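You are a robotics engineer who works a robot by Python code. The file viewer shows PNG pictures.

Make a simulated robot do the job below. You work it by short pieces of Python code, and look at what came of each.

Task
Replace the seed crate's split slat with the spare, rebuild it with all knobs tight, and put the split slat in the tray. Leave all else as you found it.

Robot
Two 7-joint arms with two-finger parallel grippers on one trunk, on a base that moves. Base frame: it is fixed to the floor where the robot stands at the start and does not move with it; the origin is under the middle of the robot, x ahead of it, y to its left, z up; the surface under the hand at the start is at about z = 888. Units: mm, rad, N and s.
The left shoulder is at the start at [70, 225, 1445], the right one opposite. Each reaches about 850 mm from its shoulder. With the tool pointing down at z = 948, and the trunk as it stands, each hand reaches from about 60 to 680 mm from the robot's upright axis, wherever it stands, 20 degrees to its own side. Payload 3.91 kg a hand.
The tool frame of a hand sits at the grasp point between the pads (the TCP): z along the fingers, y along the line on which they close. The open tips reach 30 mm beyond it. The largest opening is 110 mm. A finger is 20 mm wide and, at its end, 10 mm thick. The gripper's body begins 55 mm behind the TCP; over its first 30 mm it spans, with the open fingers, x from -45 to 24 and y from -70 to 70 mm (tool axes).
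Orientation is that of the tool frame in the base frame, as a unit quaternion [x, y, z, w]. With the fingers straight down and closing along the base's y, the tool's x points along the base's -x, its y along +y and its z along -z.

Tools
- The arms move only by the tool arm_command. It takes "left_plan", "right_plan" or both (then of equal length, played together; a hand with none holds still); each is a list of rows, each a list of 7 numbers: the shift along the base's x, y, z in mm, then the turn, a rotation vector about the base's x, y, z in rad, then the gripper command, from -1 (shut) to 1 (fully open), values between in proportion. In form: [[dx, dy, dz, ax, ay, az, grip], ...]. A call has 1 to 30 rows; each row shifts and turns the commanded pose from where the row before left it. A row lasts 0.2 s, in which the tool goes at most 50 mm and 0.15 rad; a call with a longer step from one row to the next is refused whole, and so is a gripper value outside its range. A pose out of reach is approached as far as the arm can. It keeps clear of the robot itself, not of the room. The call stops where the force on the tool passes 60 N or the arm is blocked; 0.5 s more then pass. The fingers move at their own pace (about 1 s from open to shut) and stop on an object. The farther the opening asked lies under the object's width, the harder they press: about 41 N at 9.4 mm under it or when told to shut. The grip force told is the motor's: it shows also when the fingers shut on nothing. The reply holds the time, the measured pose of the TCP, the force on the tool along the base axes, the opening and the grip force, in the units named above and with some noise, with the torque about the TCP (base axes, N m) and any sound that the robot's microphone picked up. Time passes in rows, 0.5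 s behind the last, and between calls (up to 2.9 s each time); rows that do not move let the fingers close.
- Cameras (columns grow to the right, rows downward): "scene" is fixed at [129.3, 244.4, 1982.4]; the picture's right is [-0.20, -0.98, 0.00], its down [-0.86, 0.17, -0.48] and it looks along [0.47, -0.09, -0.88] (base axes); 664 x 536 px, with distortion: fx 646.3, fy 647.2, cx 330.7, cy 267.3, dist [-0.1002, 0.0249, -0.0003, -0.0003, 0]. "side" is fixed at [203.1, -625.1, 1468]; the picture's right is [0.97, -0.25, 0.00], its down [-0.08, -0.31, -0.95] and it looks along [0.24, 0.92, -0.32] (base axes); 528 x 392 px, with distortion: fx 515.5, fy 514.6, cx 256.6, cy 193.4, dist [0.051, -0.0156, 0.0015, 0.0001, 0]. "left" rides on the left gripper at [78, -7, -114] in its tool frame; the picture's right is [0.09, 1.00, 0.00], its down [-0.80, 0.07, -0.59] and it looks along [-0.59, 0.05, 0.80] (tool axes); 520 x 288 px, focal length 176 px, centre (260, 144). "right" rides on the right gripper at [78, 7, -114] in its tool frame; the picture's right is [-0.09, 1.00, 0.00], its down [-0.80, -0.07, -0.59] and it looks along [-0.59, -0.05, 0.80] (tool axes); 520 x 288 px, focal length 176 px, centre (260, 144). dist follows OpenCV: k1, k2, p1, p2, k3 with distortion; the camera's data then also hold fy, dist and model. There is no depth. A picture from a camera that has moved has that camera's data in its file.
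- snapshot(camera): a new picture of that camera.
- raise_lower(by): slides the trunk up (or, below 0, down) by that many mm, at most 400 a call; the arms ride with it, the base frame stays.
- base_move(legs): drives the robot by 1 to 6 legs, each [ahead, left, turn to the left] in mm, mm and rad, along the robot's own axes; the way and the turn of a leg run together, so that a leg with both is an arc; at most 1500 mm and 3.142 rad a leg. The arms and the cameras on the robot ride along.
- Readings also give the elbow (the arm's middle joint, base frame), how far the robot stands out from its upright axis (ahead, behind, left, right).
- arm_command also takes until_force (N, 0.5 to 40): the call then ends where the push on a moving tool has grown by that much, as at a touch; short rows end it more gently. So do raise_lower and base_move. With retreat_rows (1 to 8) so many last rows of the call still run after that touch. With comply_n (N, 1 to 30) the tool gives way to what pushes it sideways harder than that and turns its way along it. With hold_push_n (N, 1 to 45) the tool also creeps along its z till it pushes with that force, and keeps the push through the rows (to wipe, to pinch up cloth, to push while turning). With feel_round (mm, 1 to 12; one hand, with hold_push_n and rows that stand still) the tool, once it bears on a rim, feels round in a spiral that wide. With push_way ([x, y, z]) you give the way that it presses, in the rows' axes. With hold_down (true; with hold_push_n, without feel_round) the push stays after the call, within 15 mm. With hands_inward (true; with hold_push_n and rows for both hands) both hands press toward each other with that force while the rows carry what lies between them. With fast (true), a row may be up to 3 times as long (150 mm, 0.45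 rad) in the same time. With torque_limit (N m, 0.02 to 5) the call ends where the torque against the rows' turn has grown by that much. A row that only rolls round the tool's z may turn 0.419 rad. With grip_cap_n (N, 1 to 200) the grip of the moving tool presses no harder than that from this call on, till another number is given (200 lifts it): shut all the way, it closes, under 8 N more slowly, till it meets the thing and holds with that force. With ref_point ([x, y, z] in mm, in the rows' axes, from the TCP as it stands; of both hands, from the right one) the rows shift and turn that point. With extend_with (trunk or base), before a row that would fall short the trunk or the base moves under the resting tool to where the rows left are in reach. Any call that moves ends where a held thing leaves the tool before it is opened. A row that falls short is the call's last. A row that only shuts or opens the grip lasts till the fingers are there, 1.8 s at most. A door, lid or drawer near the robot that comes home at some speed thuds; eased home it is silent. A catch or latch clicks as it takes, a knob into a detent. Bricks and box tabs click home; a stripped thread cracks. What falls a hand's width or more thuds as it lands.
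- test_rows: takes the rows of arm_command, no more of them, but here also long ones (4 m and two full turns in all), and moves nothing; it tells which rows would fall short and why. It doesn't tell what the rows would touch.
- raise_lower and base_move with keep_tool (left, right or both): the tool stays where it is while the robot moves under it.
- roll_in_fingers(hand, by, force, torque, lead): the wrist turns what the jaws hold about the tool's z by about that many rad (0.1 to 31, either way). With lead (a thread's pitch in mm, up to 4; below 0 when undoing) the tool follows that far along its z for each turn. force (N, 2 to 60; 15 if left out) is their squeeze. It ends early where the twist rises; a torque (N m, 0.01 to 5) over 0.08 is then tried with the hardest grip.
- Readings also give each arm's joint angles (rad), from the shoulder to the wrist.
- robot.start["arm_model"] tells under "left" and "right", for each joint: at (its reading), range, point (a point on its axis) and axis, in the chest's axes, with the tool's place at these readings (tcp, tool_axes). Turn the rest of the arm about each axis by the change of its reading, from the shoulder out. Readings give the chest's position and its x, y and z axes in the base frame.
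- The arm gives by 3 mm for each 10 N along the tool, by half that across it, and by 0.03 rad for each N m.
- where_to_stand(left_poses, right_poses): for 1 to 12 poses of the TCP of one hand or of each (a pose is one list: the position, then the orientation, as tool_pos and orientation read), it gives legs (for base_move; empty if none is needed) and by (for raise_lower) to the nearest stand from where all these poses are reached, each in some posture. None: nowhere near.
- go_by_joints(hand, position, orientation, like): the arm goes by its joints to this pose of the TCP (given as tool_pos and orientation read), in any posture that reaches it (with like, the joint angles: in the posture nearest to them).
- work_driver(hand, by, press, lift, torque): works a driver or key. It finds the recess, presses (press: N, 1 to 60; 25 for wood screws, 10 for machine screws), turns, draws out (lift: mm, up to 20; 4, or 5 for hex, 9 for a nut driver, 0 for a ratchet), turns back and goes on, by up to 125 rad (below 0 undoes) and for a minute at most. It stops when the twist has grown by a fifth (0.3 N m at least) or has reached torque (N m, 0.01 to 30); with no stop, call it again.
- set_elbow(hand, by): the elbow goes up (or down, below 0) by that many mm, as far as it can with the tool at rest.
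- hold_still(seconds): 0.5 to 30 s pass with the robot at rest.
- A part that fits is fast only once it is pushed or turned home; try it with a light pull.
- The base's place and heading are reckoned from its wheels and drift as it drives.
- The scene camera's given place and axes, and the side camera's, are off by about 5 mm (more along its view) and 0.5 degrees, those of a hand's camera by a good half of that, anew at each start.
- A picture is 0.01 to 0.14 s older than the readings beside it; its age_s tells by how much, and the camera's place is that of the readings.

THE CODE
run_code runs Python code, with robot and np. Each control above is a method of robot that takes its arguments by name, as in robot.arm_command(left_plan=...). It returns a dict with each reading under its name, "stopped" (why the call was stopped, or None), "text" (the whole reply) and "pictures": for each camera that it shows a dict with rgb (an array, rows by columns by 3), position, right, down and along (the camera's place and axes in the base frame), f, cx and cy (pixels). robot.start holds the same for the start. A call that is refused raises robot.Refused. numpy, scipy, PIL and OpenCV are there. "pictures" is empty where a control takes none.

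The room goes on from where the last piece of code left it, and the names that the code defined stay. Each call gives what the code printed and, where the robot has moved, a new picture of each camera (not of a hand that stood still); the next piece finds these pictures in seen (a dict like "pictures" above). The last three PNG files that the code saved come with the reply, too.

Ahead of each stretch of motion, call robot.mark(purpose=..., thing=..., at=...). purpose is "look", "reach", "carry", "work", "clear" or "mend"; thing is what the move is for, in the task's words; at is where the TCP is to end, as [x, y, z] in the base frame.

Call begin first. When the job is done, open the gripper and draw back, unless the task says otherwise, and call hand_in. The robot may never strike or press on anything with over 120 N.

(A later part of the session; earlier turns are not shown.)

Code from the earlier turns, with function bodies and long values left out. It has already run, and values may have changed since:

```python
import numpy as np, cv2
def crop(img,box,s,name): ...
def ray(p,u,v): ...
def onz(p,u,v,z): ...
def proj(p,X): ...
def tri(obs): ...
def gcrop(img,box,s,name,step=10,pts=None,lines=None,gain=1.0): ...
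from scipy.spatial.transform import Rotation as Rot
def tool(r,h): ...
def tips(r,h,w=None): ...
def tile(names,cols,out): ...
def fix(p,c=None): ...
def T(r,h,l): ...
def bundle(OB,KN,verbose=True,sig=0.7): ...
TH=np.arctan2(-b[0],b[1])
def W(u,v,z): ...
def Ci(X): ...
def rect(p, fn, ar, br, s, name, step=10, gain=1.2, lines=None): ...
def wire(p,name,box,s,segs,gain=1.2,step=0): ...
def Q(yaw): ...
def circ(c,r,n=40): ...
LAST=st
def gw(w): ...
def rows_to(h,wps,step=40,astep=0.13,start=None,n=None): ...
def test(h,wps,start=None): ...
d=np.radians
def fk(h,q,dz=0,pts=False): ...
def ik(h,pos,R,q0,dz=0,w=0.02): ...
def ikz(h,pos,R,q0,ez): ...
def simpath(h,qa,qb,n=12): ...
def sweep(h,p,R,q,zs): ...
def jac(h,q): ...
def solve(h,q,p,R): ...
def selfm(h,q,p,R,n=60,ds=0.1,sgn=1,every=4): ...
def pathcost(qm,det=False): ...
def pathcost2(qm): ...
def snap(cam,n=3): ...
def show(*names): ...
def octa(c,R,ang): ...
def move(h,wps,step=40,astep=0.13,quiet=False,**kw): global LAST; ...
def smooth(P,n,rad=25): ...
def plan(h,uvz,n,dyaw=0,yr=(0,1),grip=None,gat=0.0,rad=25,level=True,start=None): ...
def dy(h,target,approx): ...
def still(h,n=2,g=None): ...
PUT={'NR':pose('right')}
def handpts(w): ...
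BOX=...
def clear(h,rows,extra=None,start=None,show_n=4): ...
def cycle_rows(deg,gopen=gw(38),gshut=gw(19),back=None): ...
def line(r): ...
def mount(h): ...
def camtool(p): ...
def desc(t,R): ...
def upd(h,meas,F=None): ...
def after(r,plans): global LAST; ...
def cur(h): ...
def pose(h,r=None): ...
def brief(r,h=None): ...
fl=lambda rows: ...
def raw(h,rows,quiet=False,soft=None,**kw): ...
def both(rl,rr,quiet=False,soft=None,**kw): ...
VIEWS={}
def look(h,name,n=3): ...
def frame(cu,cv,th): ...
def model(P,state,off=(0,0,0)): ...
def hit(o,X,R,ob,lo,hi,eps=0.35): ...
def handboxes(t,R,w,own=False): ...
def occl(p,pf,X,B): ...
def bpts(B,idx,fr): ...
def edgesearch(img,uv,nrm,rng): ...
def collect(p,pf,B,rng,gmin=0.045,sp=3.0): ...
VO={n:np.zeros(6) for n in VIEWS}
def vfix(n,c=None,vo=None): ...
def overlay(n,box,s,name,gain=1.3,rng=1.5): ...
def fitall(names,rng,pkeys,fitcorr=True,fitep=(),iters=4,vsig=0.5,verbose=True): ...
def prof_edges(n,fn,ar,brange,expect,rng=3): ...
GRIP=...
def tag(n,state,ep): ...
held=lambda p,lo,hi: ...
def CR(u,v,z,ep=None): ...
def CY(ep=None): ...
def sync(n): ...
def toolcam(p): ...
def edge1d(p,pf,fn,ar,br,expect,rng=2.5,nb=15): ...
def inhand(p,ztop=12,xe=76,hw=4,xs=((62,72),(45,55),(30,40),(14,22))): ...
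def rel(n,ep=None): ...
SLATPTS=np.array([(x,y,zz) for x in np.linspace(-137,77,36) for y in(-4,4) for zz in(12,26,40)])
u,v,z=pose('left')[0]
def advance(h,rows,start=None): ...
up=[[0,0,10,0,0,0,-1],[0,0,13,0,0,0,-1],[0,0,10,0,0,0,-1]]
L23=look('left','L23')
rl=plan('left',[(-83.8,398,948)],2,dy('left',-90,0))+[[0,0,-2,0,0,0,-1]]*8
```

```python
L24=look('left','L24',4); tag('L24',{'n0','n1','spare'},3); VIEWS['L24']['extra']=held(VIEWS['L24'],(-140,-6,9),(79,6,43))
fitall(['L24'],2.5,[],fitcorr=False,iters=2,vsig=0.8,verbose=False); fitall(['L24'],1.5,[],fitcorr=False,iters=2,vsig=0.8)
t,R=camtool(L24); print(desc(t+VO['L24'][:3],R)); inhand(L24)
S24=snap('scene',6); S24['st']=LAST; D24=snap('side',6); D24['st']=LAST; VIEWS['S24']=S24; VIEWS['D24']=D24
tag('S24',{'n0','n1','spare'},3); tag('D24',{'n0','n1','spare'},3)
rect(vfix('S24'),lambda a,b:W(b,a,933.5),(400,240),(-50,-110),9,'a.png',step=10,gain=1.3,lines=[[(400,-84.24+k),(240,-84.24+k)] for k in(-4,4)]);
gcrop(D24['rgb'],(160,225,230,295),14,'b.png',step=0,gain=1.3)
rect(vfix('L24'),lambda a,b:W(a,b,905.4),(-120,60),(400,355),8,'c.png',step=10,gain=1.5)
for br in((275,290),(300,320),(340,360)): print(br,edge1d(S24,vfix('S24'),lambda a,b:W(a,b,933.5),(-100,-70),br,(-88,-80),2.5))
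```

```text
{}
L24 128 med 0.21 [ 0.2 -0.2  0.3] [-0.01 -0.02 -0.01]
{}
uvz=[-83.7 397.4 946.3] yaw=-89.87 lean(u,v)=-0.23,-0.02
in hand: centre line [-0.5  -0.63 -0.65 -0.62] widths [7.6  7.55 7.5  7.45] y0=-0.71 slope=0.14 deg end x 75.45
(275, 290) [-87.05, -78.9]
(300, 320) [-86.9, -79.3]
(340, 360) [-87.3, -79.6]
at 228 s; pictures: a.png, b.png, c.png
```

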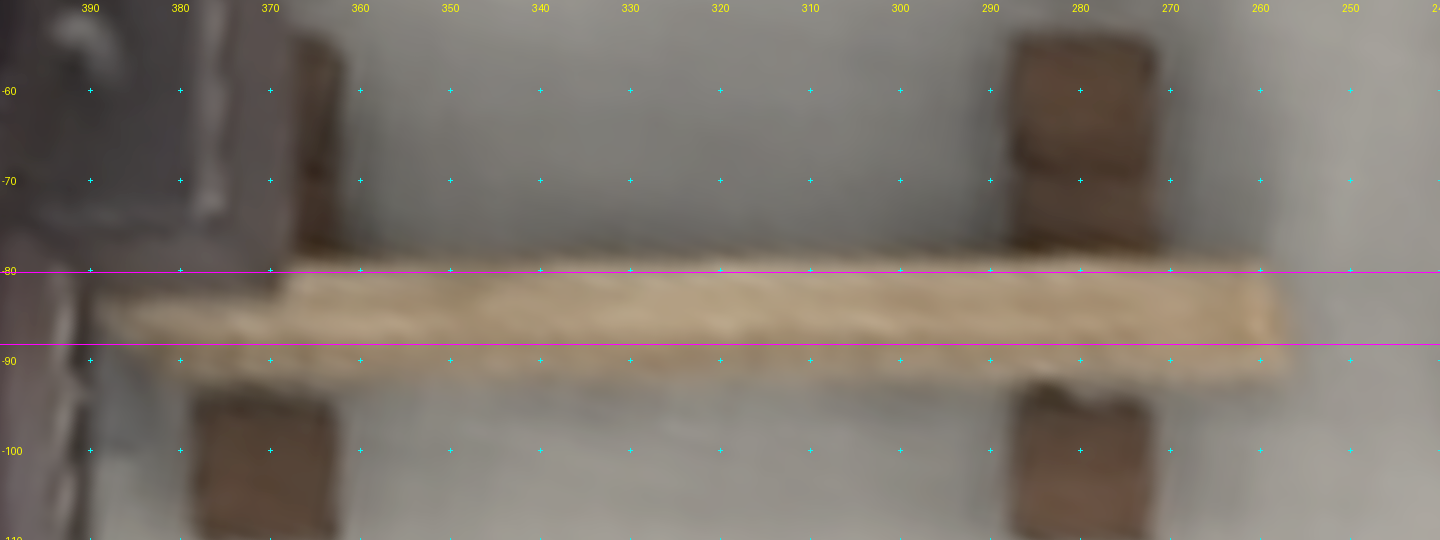

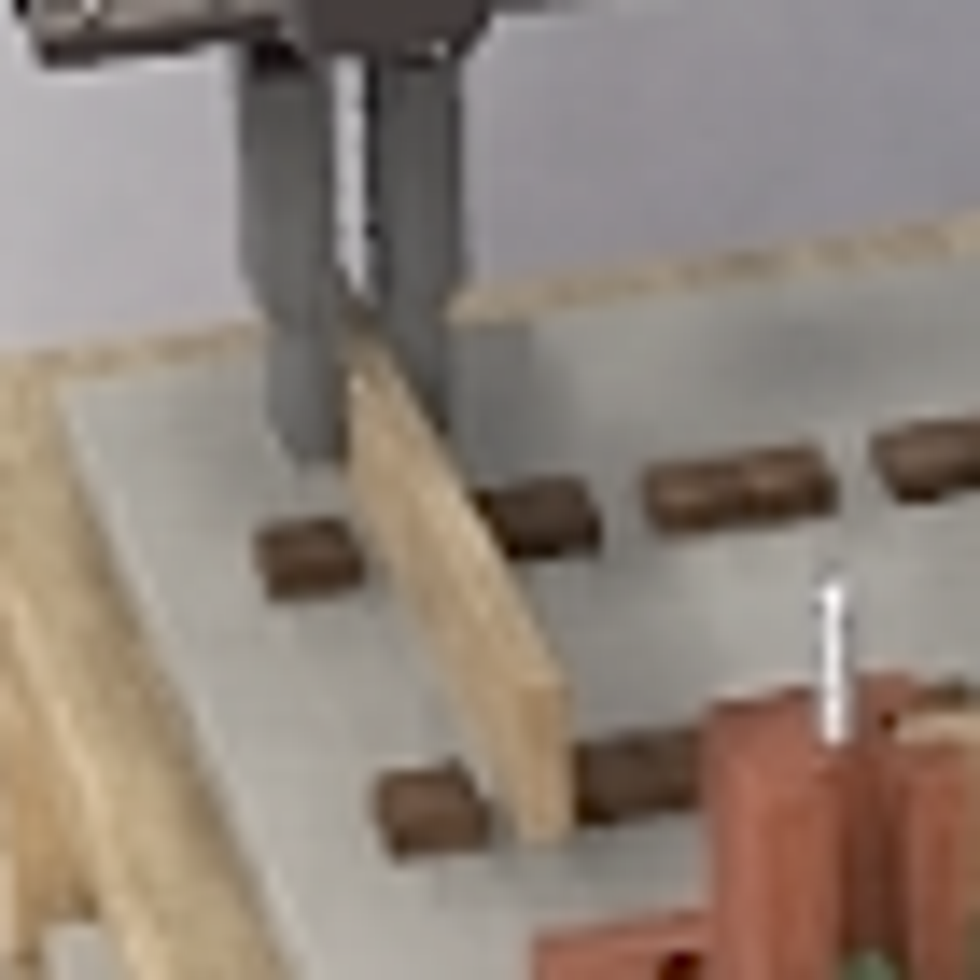

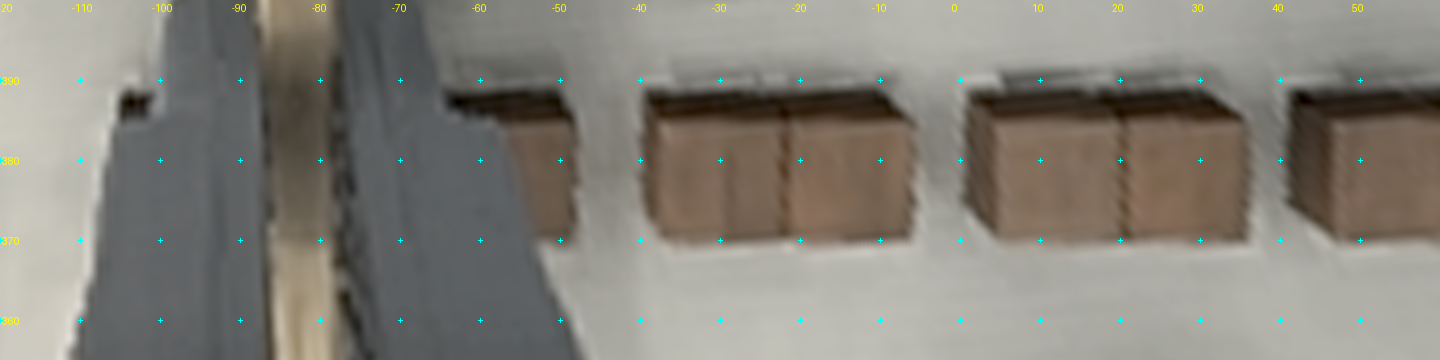

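```python
def duv(du,dv,dz=0):
    c,s=np.cos(TH),np.sin(TH); return [c*du-s*dv,s*du+c*dv,dz]
sync('L24')
rl=[[*duv(-0.5,0,0.6),0,0,d(-0.35),-1],[0,0,0,0,0,0,-1]]+[[0,0,-1.6,0,0,0,-1]]*9
r=raw('left',rl,until_force=3)
```

```text
t=230.1 stopped=stopped in row 10 (left hand): the force on the tool changed by as much as was asked; the commanded pose now lies on the row's line, as far along as the tool got
 left est=[-83.9 397.6 938. ] read uvz=[-82.3 398.4 938. ] yaw=-90.44 lean(u,v)=-0.25,-0.07 F=[-0.1, 1.1, -1.0] T=[0.0, 0.0, -0.03] w=6.6 gf=41 j=[1.29, 1.41, -2.13, 1.52, -0.73, -0.01, 0.2]
at 230 s; pictures: scene, left, side
```

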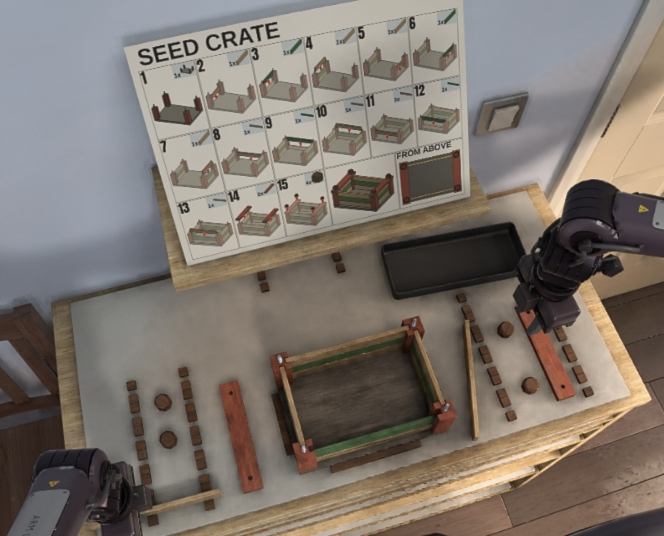

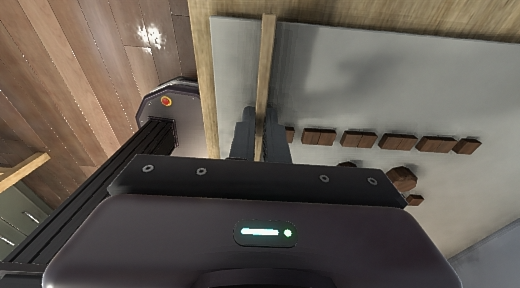

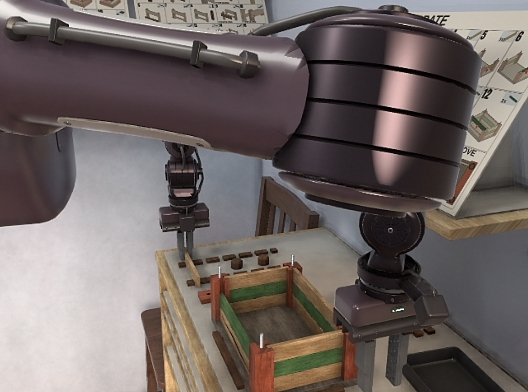

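```python
robot.mark(purpose='clear',thing='top slat of the near wall',at=W(-84,398,990).tolist())
r=raw('left',still('left',1,gw(28)),quiet=True); L25=look('left','L25'); PUT['top']=pose('left'); print(PUT['top'])
BOX['lyingtop']=((-89,-79),(260,475),(898,926))
robot.mark(purpose='reach',thing='green slat of the near wall',at=W(-74.5,30,981).tolist())
u,v,z=pose('left')[0]
rl=plan('left',[(u,v,1072),(-74.5,30.2,1072),(-74.5,30.2,1010)],17,dy('left',-90+CY(),0),rad=[60,35])
clear('left',rl)
r=raw('left',rl+still('left',1))
def locate(h,n,state,ep,extra=None,vsig=0.8,fitep=(),others=()):
    p=look(h,n,3); tag(n,state,ep)
    if extra is not None: p['extra']=held(p,*extra)
    ns=[n]+list(others)
    fitall(ns,3,[],fitcorr=False,iters=2,vsig=vsig,verbose=False,fitep=fitep); fitall(ns,2,[],fitcorr=False,iters=2,vsig=vsig,verbose=False,fitep=fitep); fitall(ns,1.5,[],fitcorr=False,iters=2,vsig=vsig,fitep=fitep)
    rel(n); sync(n); return p
def fixedviews(k,state,ep,extra=()):
    out=[]
    for c,l in(('scene','S'),('side','D')):
        p=snap(c,5); p['st']=LAST; p['extra']=list(extra); VIEWS[l+str(k)]=p; tag(l+str(k),state,ep); out.append(l+str(k))
    return out
S_={'n0','n1','spare'}
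o=fixedviews(26,S_,4); L26=locate('left','L26',S_,4,fitep=(4,),others=o)
overlay('L26',(200,0,520,170),4.5,'a.png')
print('green',edge1d(L26,vfix('L26'),lambda a,b:W(*CR(a,b,969)),(-85,-65),(70,95),(-79,-71)),edge1d(L26,vfix('L26'),lambda a,b:W(*CR(a,b,969)),(-85,-65),(20,45),(-79,-71)))
```

```text
(array([-83.70449398, 397.61908021, 938.9686242 ]), np.float64(-90.35806219831393))
left clearance [('lyingtop', (8.7, 0)), ('wallN', (14.5, 16)), ('knobNL', (22.2, 11)), ('postNL', (44.0, 12))]
t=236.0 stopped=None
 left est=[ -73.8   29.9 1010.6] read uvz=[ -73.5   29.8 1010.9] yaw=-90.03 lean(u,v)=0.26,0.39 F=[0.7, 0.1, 0.2] T=[-0.02, 0.03, 0.0] w=27.9 gf=0 j=[1.35, 0.71, -1.92, 1.95, -1.17, -0.34, 1.29]
{}
L26 628 med 0.33 [0.1 0.4 0.3] [ 0.06 -0.    0.  ]
S26 372 med 0.16  
D26 493 med 0.21  
{4: array([-1.02, -0.17,  0.03])}
L26 tcp in crate [ -73.6    30.02 1011.09] yaw -89.92 lean 0.20 0.24
green [-79.05, -71.4] [-78.85, -71.45]
at 236 s; pictures: scene, left, side, a.png
```

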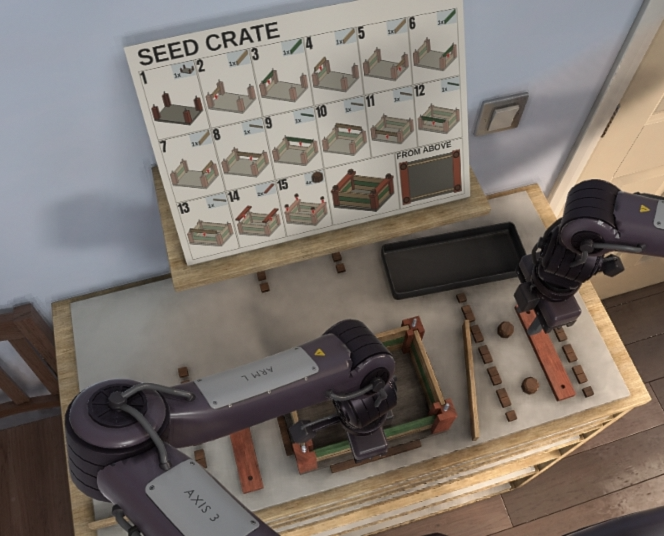

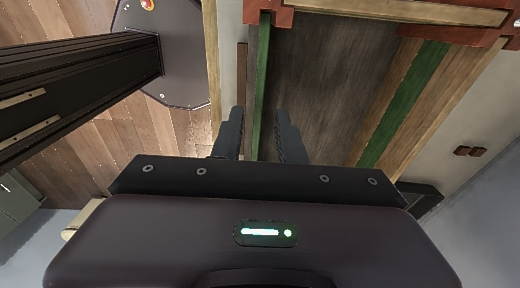

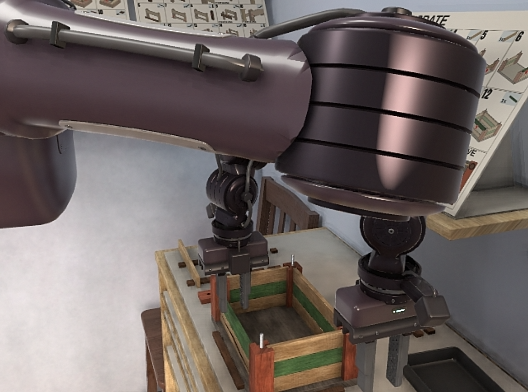

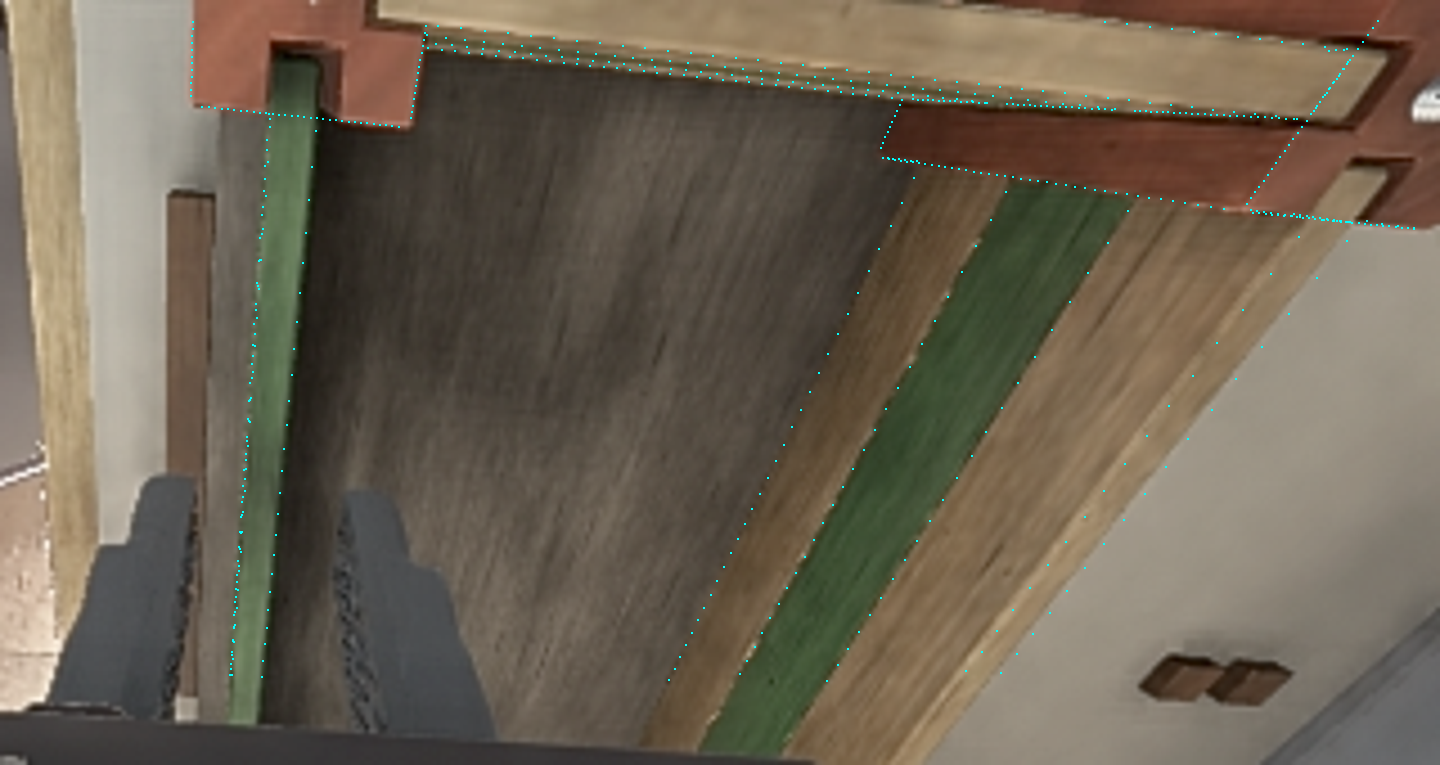

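```python
r=raw('left',plan('left',[CR(-74.4,30,981)],4,dy('left',-90+CY(),0))+still('left',1),quiet=True)
assert np.linalg.norm(r['left_contact_force'])<5
r=raw('left',still('left',3,-1))
SL=((-140,-6,9),(79,6,43))
L27=locate('left','L27',{'n0','spare'},4,extra=SL); inhand(L27)
robot.mark(purpose='carry',thing='green slat of the near wall',at=W(-75,260,1080).tolist())
r=raw('left',[[0,0,2,0,0,0,-1]]*2+[[0,0,4.75,0,0,0,-1]]*12,until_force=8)
L28=locate('left','L28',{'n0','spare'},4,extra=SL); inhand(L28); GRIP['green_up']=(pose('left'),cur('left'))
gcrop(L27['rgb'],(230,0,310,50),10,'c0.png',gain=1.5);gcrop(L28['rgb'],(230,0,310,50),10,'c1.png',gain=1.5); tile(['c0.png','c1.png'],2,'a.png')
```

```text
t=238.6 stopped=None
 left est=[-74.6  30.1 981.1] read uvz=[-76.   30.  981.7] yaw=-89.39 lean(u,v)=-0.09,-0.24 F=[-0.3, 0.3, -0.1] T=[0.05, 0.01, -0.01] w=6.6 gf=40 j=[1.29, 0.69, -1.94, 1.88, -1.09, -0.37, 1.23]
{}
L27 425 med 0.23 [ 0.1  0.2 -0.4] [ 0.02 -0.01  0.01]
{}
L27 tcp in crate [-74.58  30.26 980.58] yaw -89.41 lean -0.09 -0.16
in hand: centre line [-0.32 -0.15  0.03 -0.2 ] widths [7.45 7.4  7.65 6.8 ] y0=-0.02 slope=-0.19 deg end x 78.4
t=241.8 stopped=None
 left est=[ -74.6   30.3 1041.6] read uvz=[ -76.2   29.6 1041.8] yaw=-89.39 lean(u,v)=-0.09,-0.24 F=[0.6, 0.6, 0.9] T=[0.01, 0.01, 0.01] w=6.6 gf=41 j=[1.4, 0.74, -1.88, 2.01, -1.23, -0.3, 1.34]
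{}
L28 501 med 0.44 [0.2 0.2 0. ] [ 0.04  0.   -0.02]
{}
L28 tcp in crate [ -74.47   30.32 1041.52] yaw -89.35 lean -0.10 -0.19
in hand: centre line [-0.72 -0.8  -0.52 -0.23] widths [8.25 8.3  7.15 7.95] y0=-0.11 slope=-0.62 deg end x 76.5
at 242 s; pictures: scene, left, side, c0.png, c1.png, a.png
```

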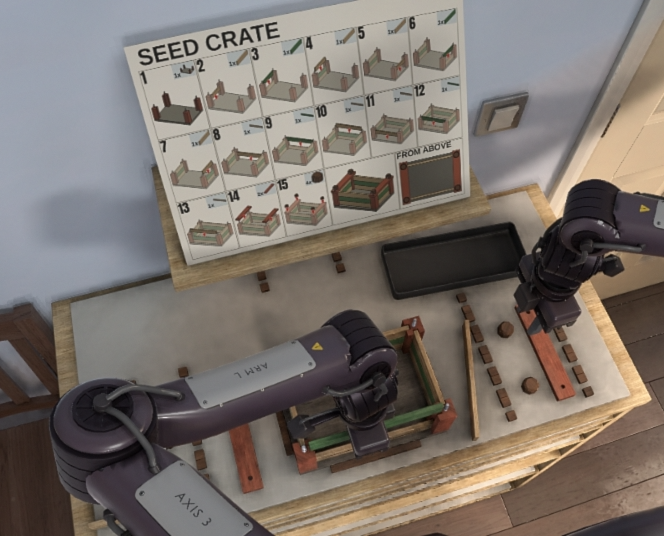

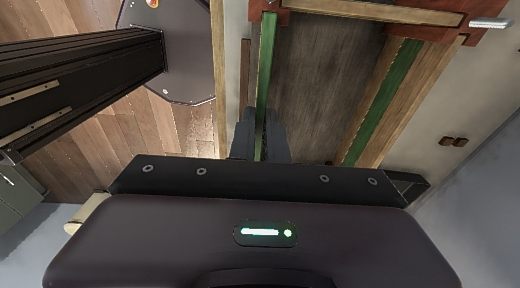

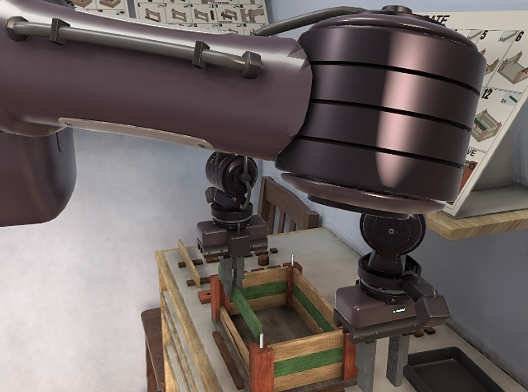

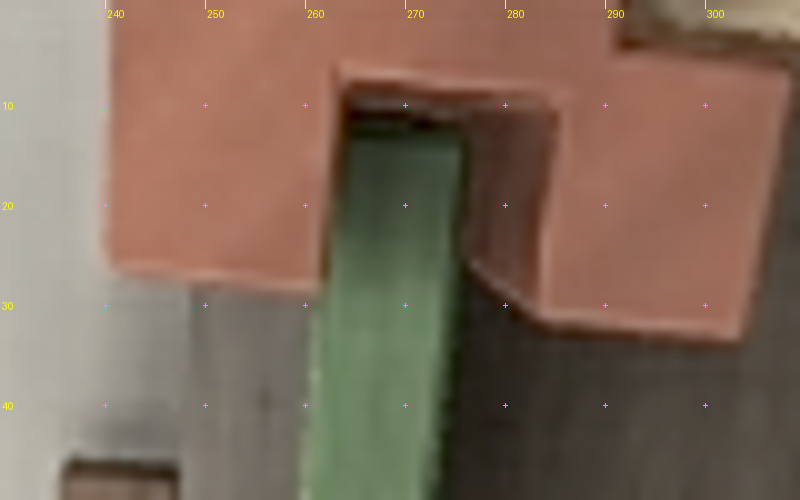

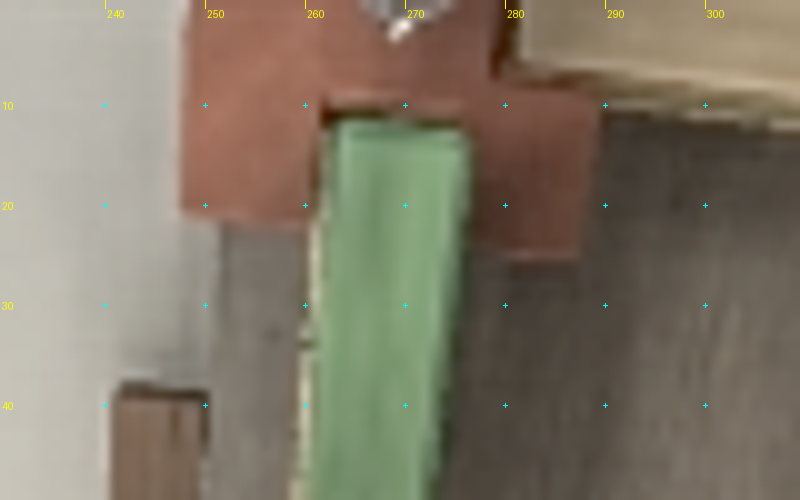

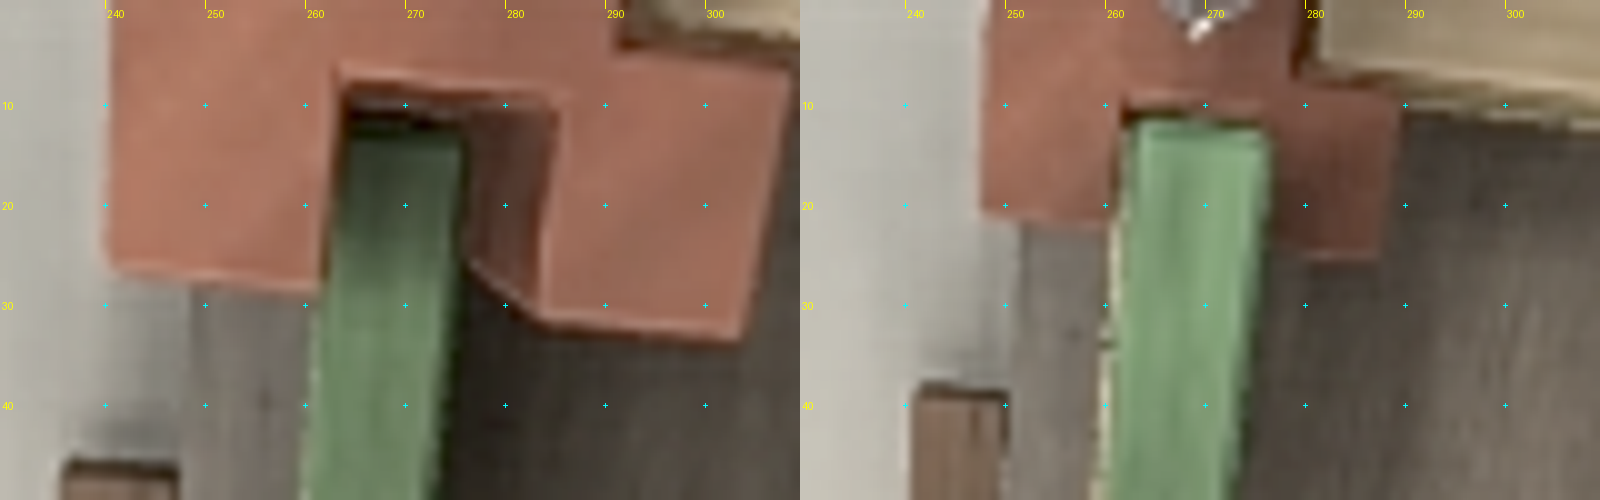

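```python
BOX['wallN']=((-79,-71),(-100,100),(898,941))
robot.mark(purpose='reach',thing='split slat',at=W(-74.5,-30,953).tolist())
u,v,z=pose('left')[0]
rl=up+plan('left',[(u,v+10,1082),(-70,330,1082)],11,0,rad=[6],start=advance('left',up),level=False)
rr=still('right',4)+plan('right',[(-74.6,-30,1075),(-74.6,-30,990)],14,dy('right',90+CY(),0),grip=gw(28),rad=[40])
clear('left',rl[3:],extra=SLATPTS,start=advance('left',up)); clear('right',rr)
print(robot.test_rows(left_plan=rl+still('left',4),right_plan=rr)['text'])
r=both(rl,rr+still('right',1,gw(28)))
S_={'n0','spare'}
o=fixedviews(29,S_,5); R29=locate('right','R29',S_,5,fitep=(5,),others=o)
overlay('R29',(0,0,330,170),4.5,'a.png')
print('split',[edge1d(R29,vfix('R29'),lambda a,b:W(*CR(a,b,941)),(-85,-65),br,(-79,-71)) for br in((-95,-70),(-45,-20),(0,20))])
```

```text
left clearance [('knobNL', (15.9, 0)), ('knobNR', (21.2, 0)), ('postNL', (39.9, 0)), ('postNR', (40.8, 0))]
right clearance [('wallN', (21.3, 17)), ('knobNR', (21.5, 11)), ('postNR', (44.6, 10)), ('wallR', (44.9, 10))]
every row is in reach
t=246.3 stopped=None
 left est=[ -70.5  329.3 1081.3] read uvz=[ -71.1  328.5 1080.5] yaw=-89.39 lean(u,v)=-0.09,-0.24 F=[-0.3, 1.3, 0.1] T=[-0.02, 0.02, 0.03] w=6.6 gf=41 j=[1.62, 1.6, -1.96, 1.93, -1.25, -0.12, 0.4]
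 right est=[-74.6 -30.1 990.7] read uvz=[-74.6 -30.1 991.6] yaw=90.21 lean(u,v)=0.08,-0.08 F=[0.1, -0.2, 0.6] T=[0.02, 0.01, 0.02] w=27.7 gf=0 j=[1.36, -0.11, -2.0, 1.4, -1.14, -0.14, 1.43]
{}
R29 503 med 0.26 [ 0.3 -0.9  0.1] [ 0.02 -0.02  0.03]
S29 576 med 0.26  
D29 485 med 0.20  
{5: array([-1.07, -0.12, -0.06])}
R29 tcp in crate [-74.54 -31.86 991.21] yaw 90.35 lean 0.11 -0.09
split [[-79.0, -70.95], [-78.95, -71.15], [-79.2, -71.05]]
at 246 s; pictures: scene, right, left, side, a.png
```

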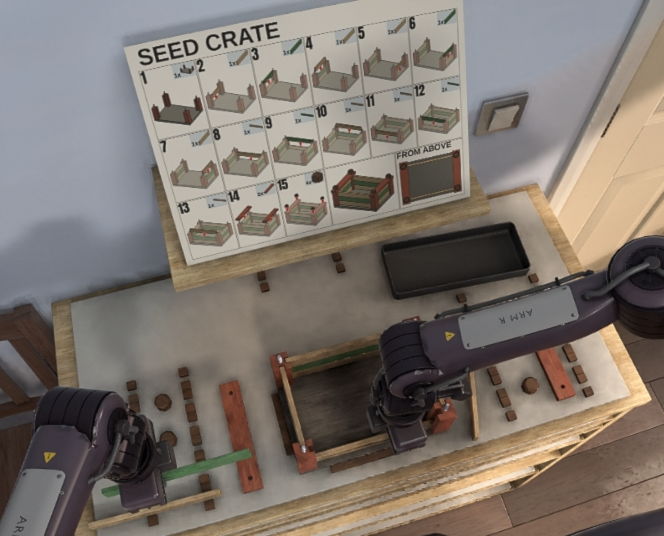

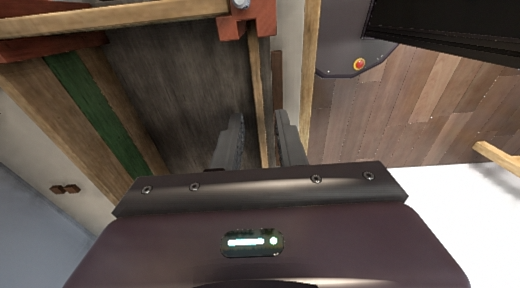

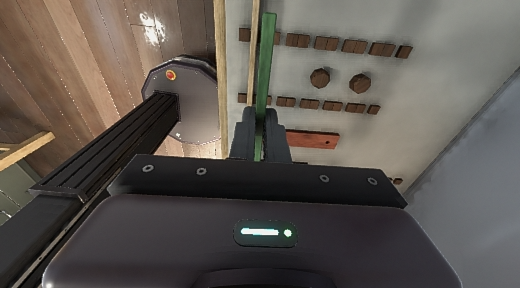

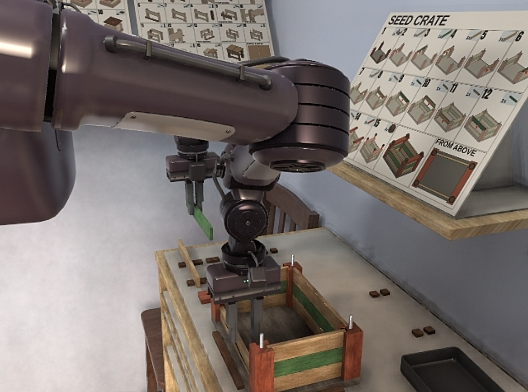

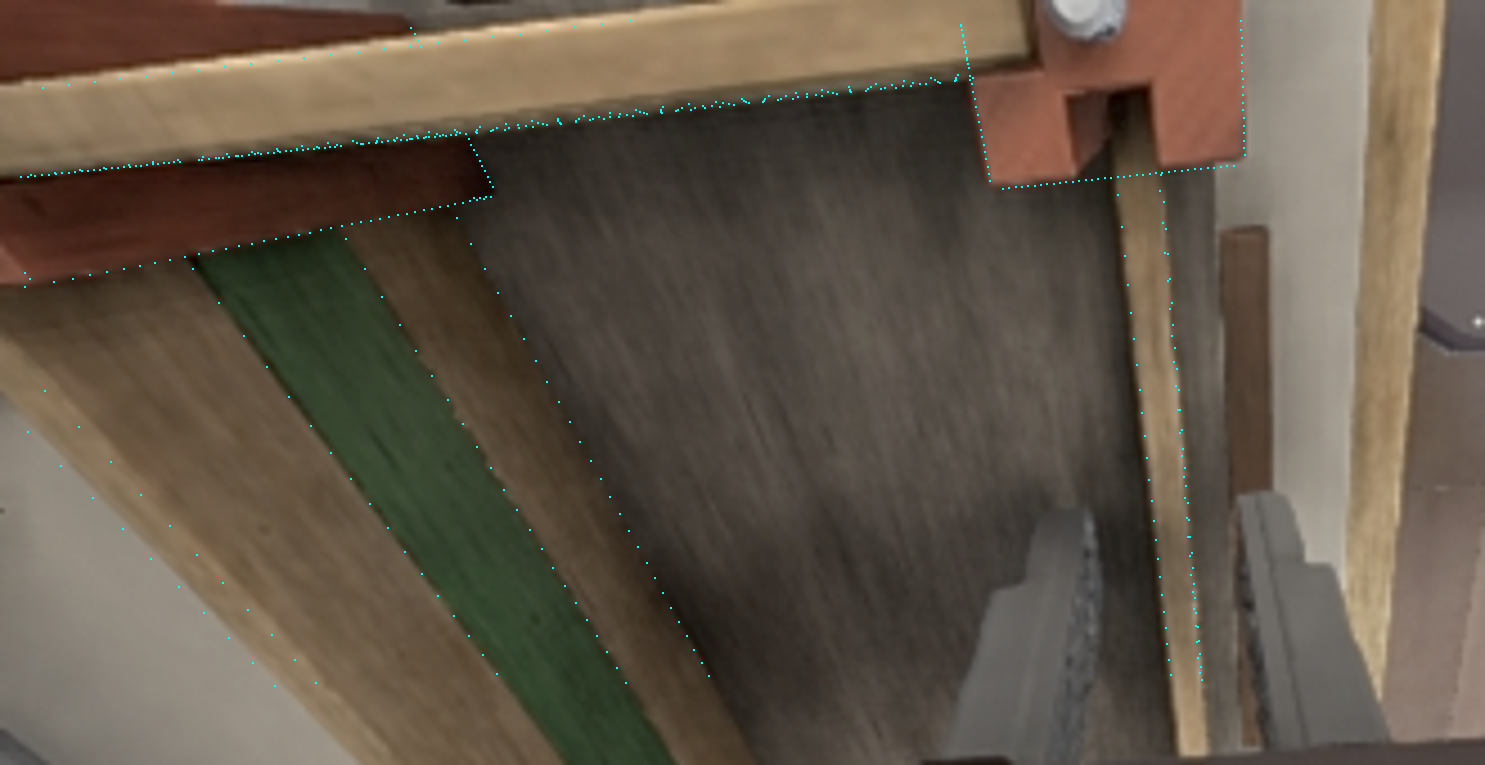

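```python
r=raw('right',plan('right',[CR(-74.9,-31,953)],5,0)+still('right',1),quiet=True)
assert np.linalg.norm(r['right_contact_force'])<5
r=raw('right',still('right',3,-1))
R30=locate('right','R30',{'spare'},5,extra=SL); inhand(R30)
robot.mark(purpose='carry',thing='split slat',at=[660,-158,942])
r=raw('right',[[0,0,2,0,0,0,-1]]*2+[[0,0,4.95,0,0,0,-1]]*17,until_force=8)
R31=locate('right','R31',{'spare'},5,extra=SL); inhand(R31); GRIP['split_up']=(pose('right'),cur('right'))
o=fixedviews(31,{'spare'},5)
gcrop(R31['rgb'],(210,0,290,50),10,'c1.png',gain=1.5); gcrop(VIEWS['S31']['rgb'],(285,420,365,470),10,'c2.png',gain=1.5); gcrop(VIEWS['D31']['rgb'],(200,255,280,355),8,'c3.png',gain=1.3)
tile(['c1.png','c2.png'],2,'a.png'); show('c3.png')
```

```text
t=249.4 stopped=None
 right est=[-74.8 -30.  953. ] read uvz=[-75.1 -27.9 953.3] yaw=90.21 lean(u,v)=-0.01,-0.16 F=[0.5, 1.3, 1.7] T=[0.06, -0.02, -0.01] w=6.7 gf=42 j=[1.28, -0.15, -2.05, 1.29, -1.08, -0.16, 1.37]
{}
R30 268 med 0.53 [0.2 0.  0.2] [ 0.01 -0.03  0.01]
{}
R30 tcp in crate [-74.78 -30.2  953.38] yaw 90.38 lean 0.03 -0.16
in hand: centre line [-0.02  0.62  0.3   0.18] widths [7.25 7.95 7.5  7.55] y0=0.35 slope=-0.11 deg end x 80.0
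t=253.6 stopped=None
 right est=[ -74.5  -29.8 1041.6] read uvz=[ -73.9  -29.4 1041.9] yaw=90.29 lean(u,v)=-0.17,-0.16 F=[-0.2, 0.8, 0.0] T=[-0.02, 0.01, 0.01] w=6.7 gf=41 j=[1.43, -0.08, -1.89, 1.49, -1.25, -0.12, 1.48]
{}
R31 510 med 0.30 [ 1.  -0.6  0.2] [-0.   -0.02  0.04]
{}
R31 tcp in crate [ -73.64  -30.55 1041.68] yaw 90.26 lean -0.09 -0.12
in hand: centre line [0.68 0.83 0.4  0.4 ] widths [8.15 7.75 7.3  7.2 ] y0=0.25 slope=0.43 deg end x 77.75
at 254 s; pictures: scene, right, side, c2.png, a.png, c3.png
```

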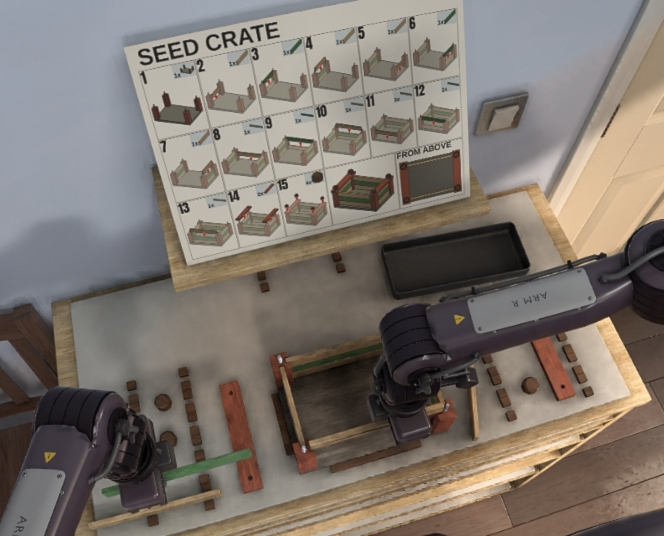

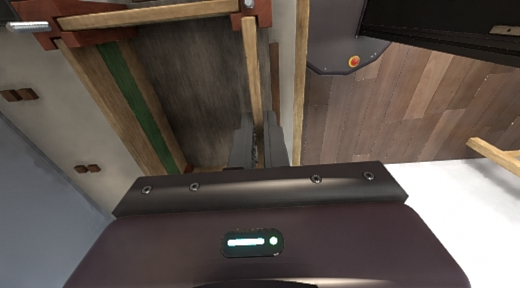

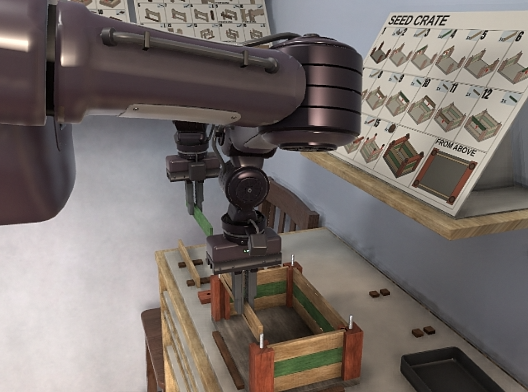

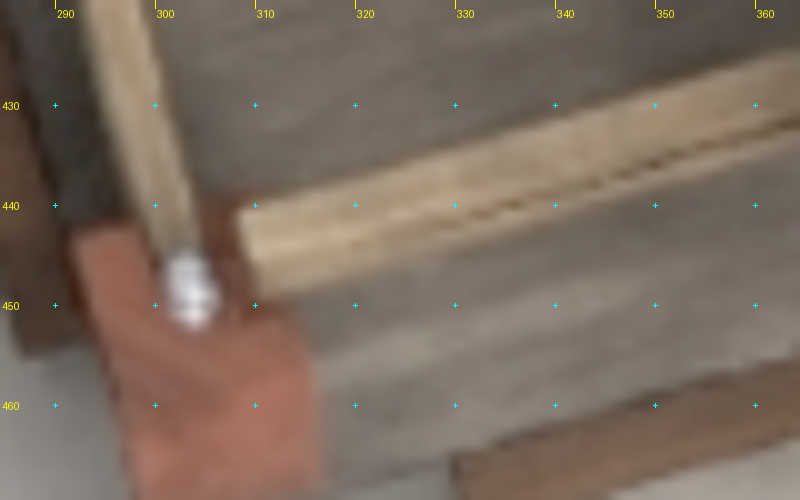

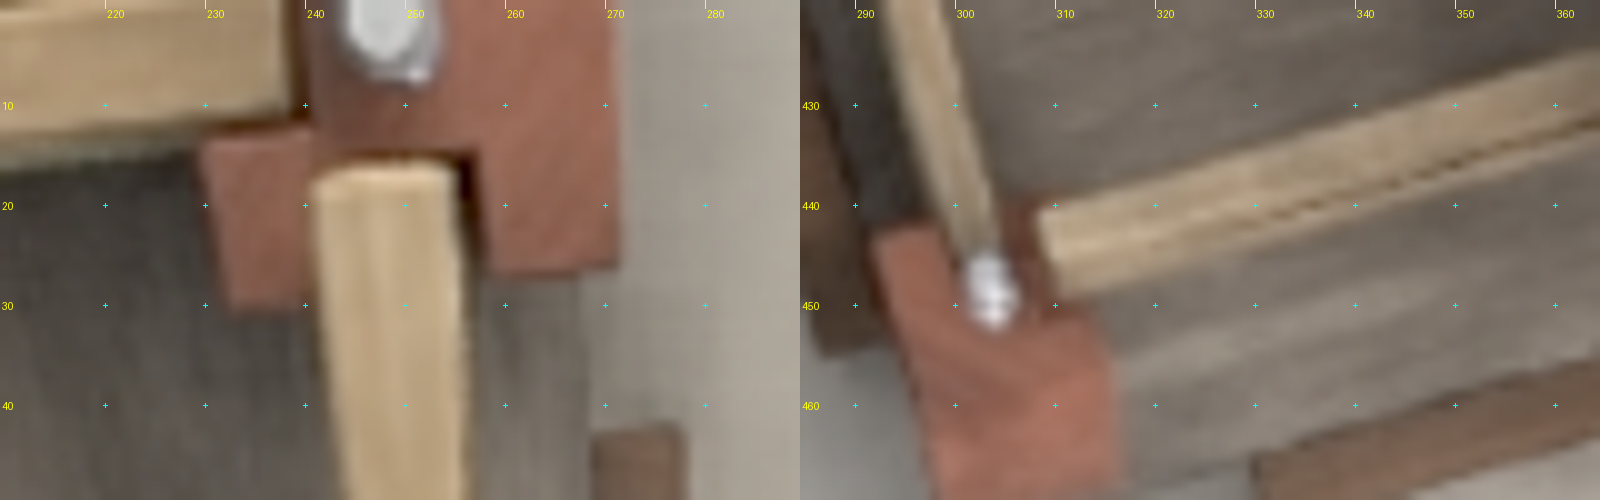

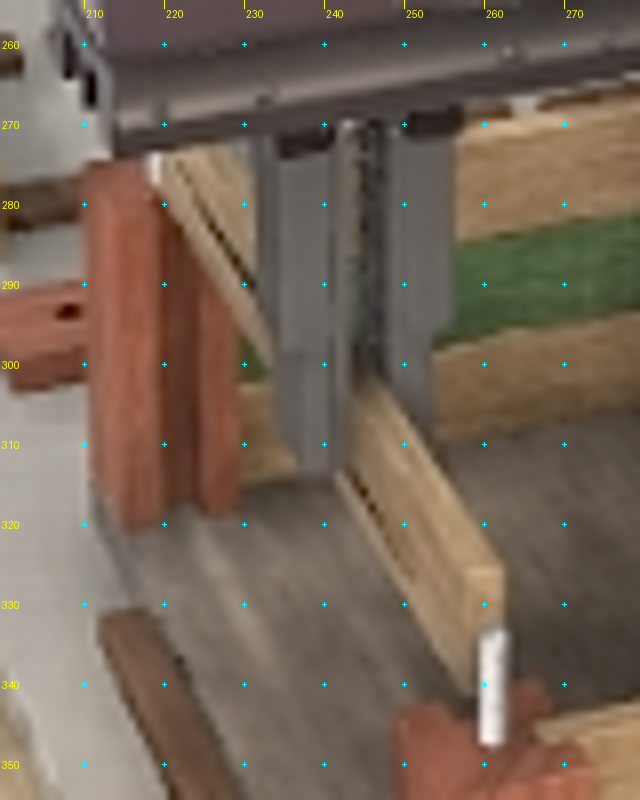

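```python
for i,n in enumerate(('R15','R7','S19')):
    rect(vfix(n),lambda a,b:np.array([b,a,928.]),(40,-280),(750,600),4,'c%d.png'%i,step=10,gain=1.8);
tile(['c0.png','c2.png'],1,'a.png'); 
print('sh',tri([(vfix('S0'),489.8,211.5),(vfix('D0'),449,239.5)]),tri([(vfix('S0'),175.8,291),(vfix('D0'),299.7,152.7)]))
show('c1.png','a.png')
```

```text
sh (array([ 600. ,  -98. , 1191.9]), [1.9, 1.9]) (array([ 559.6,  369.7, 1192.4]), [0.9, 0.9])
at 254 s; pictures: c2.png, c1.png, a.png
```

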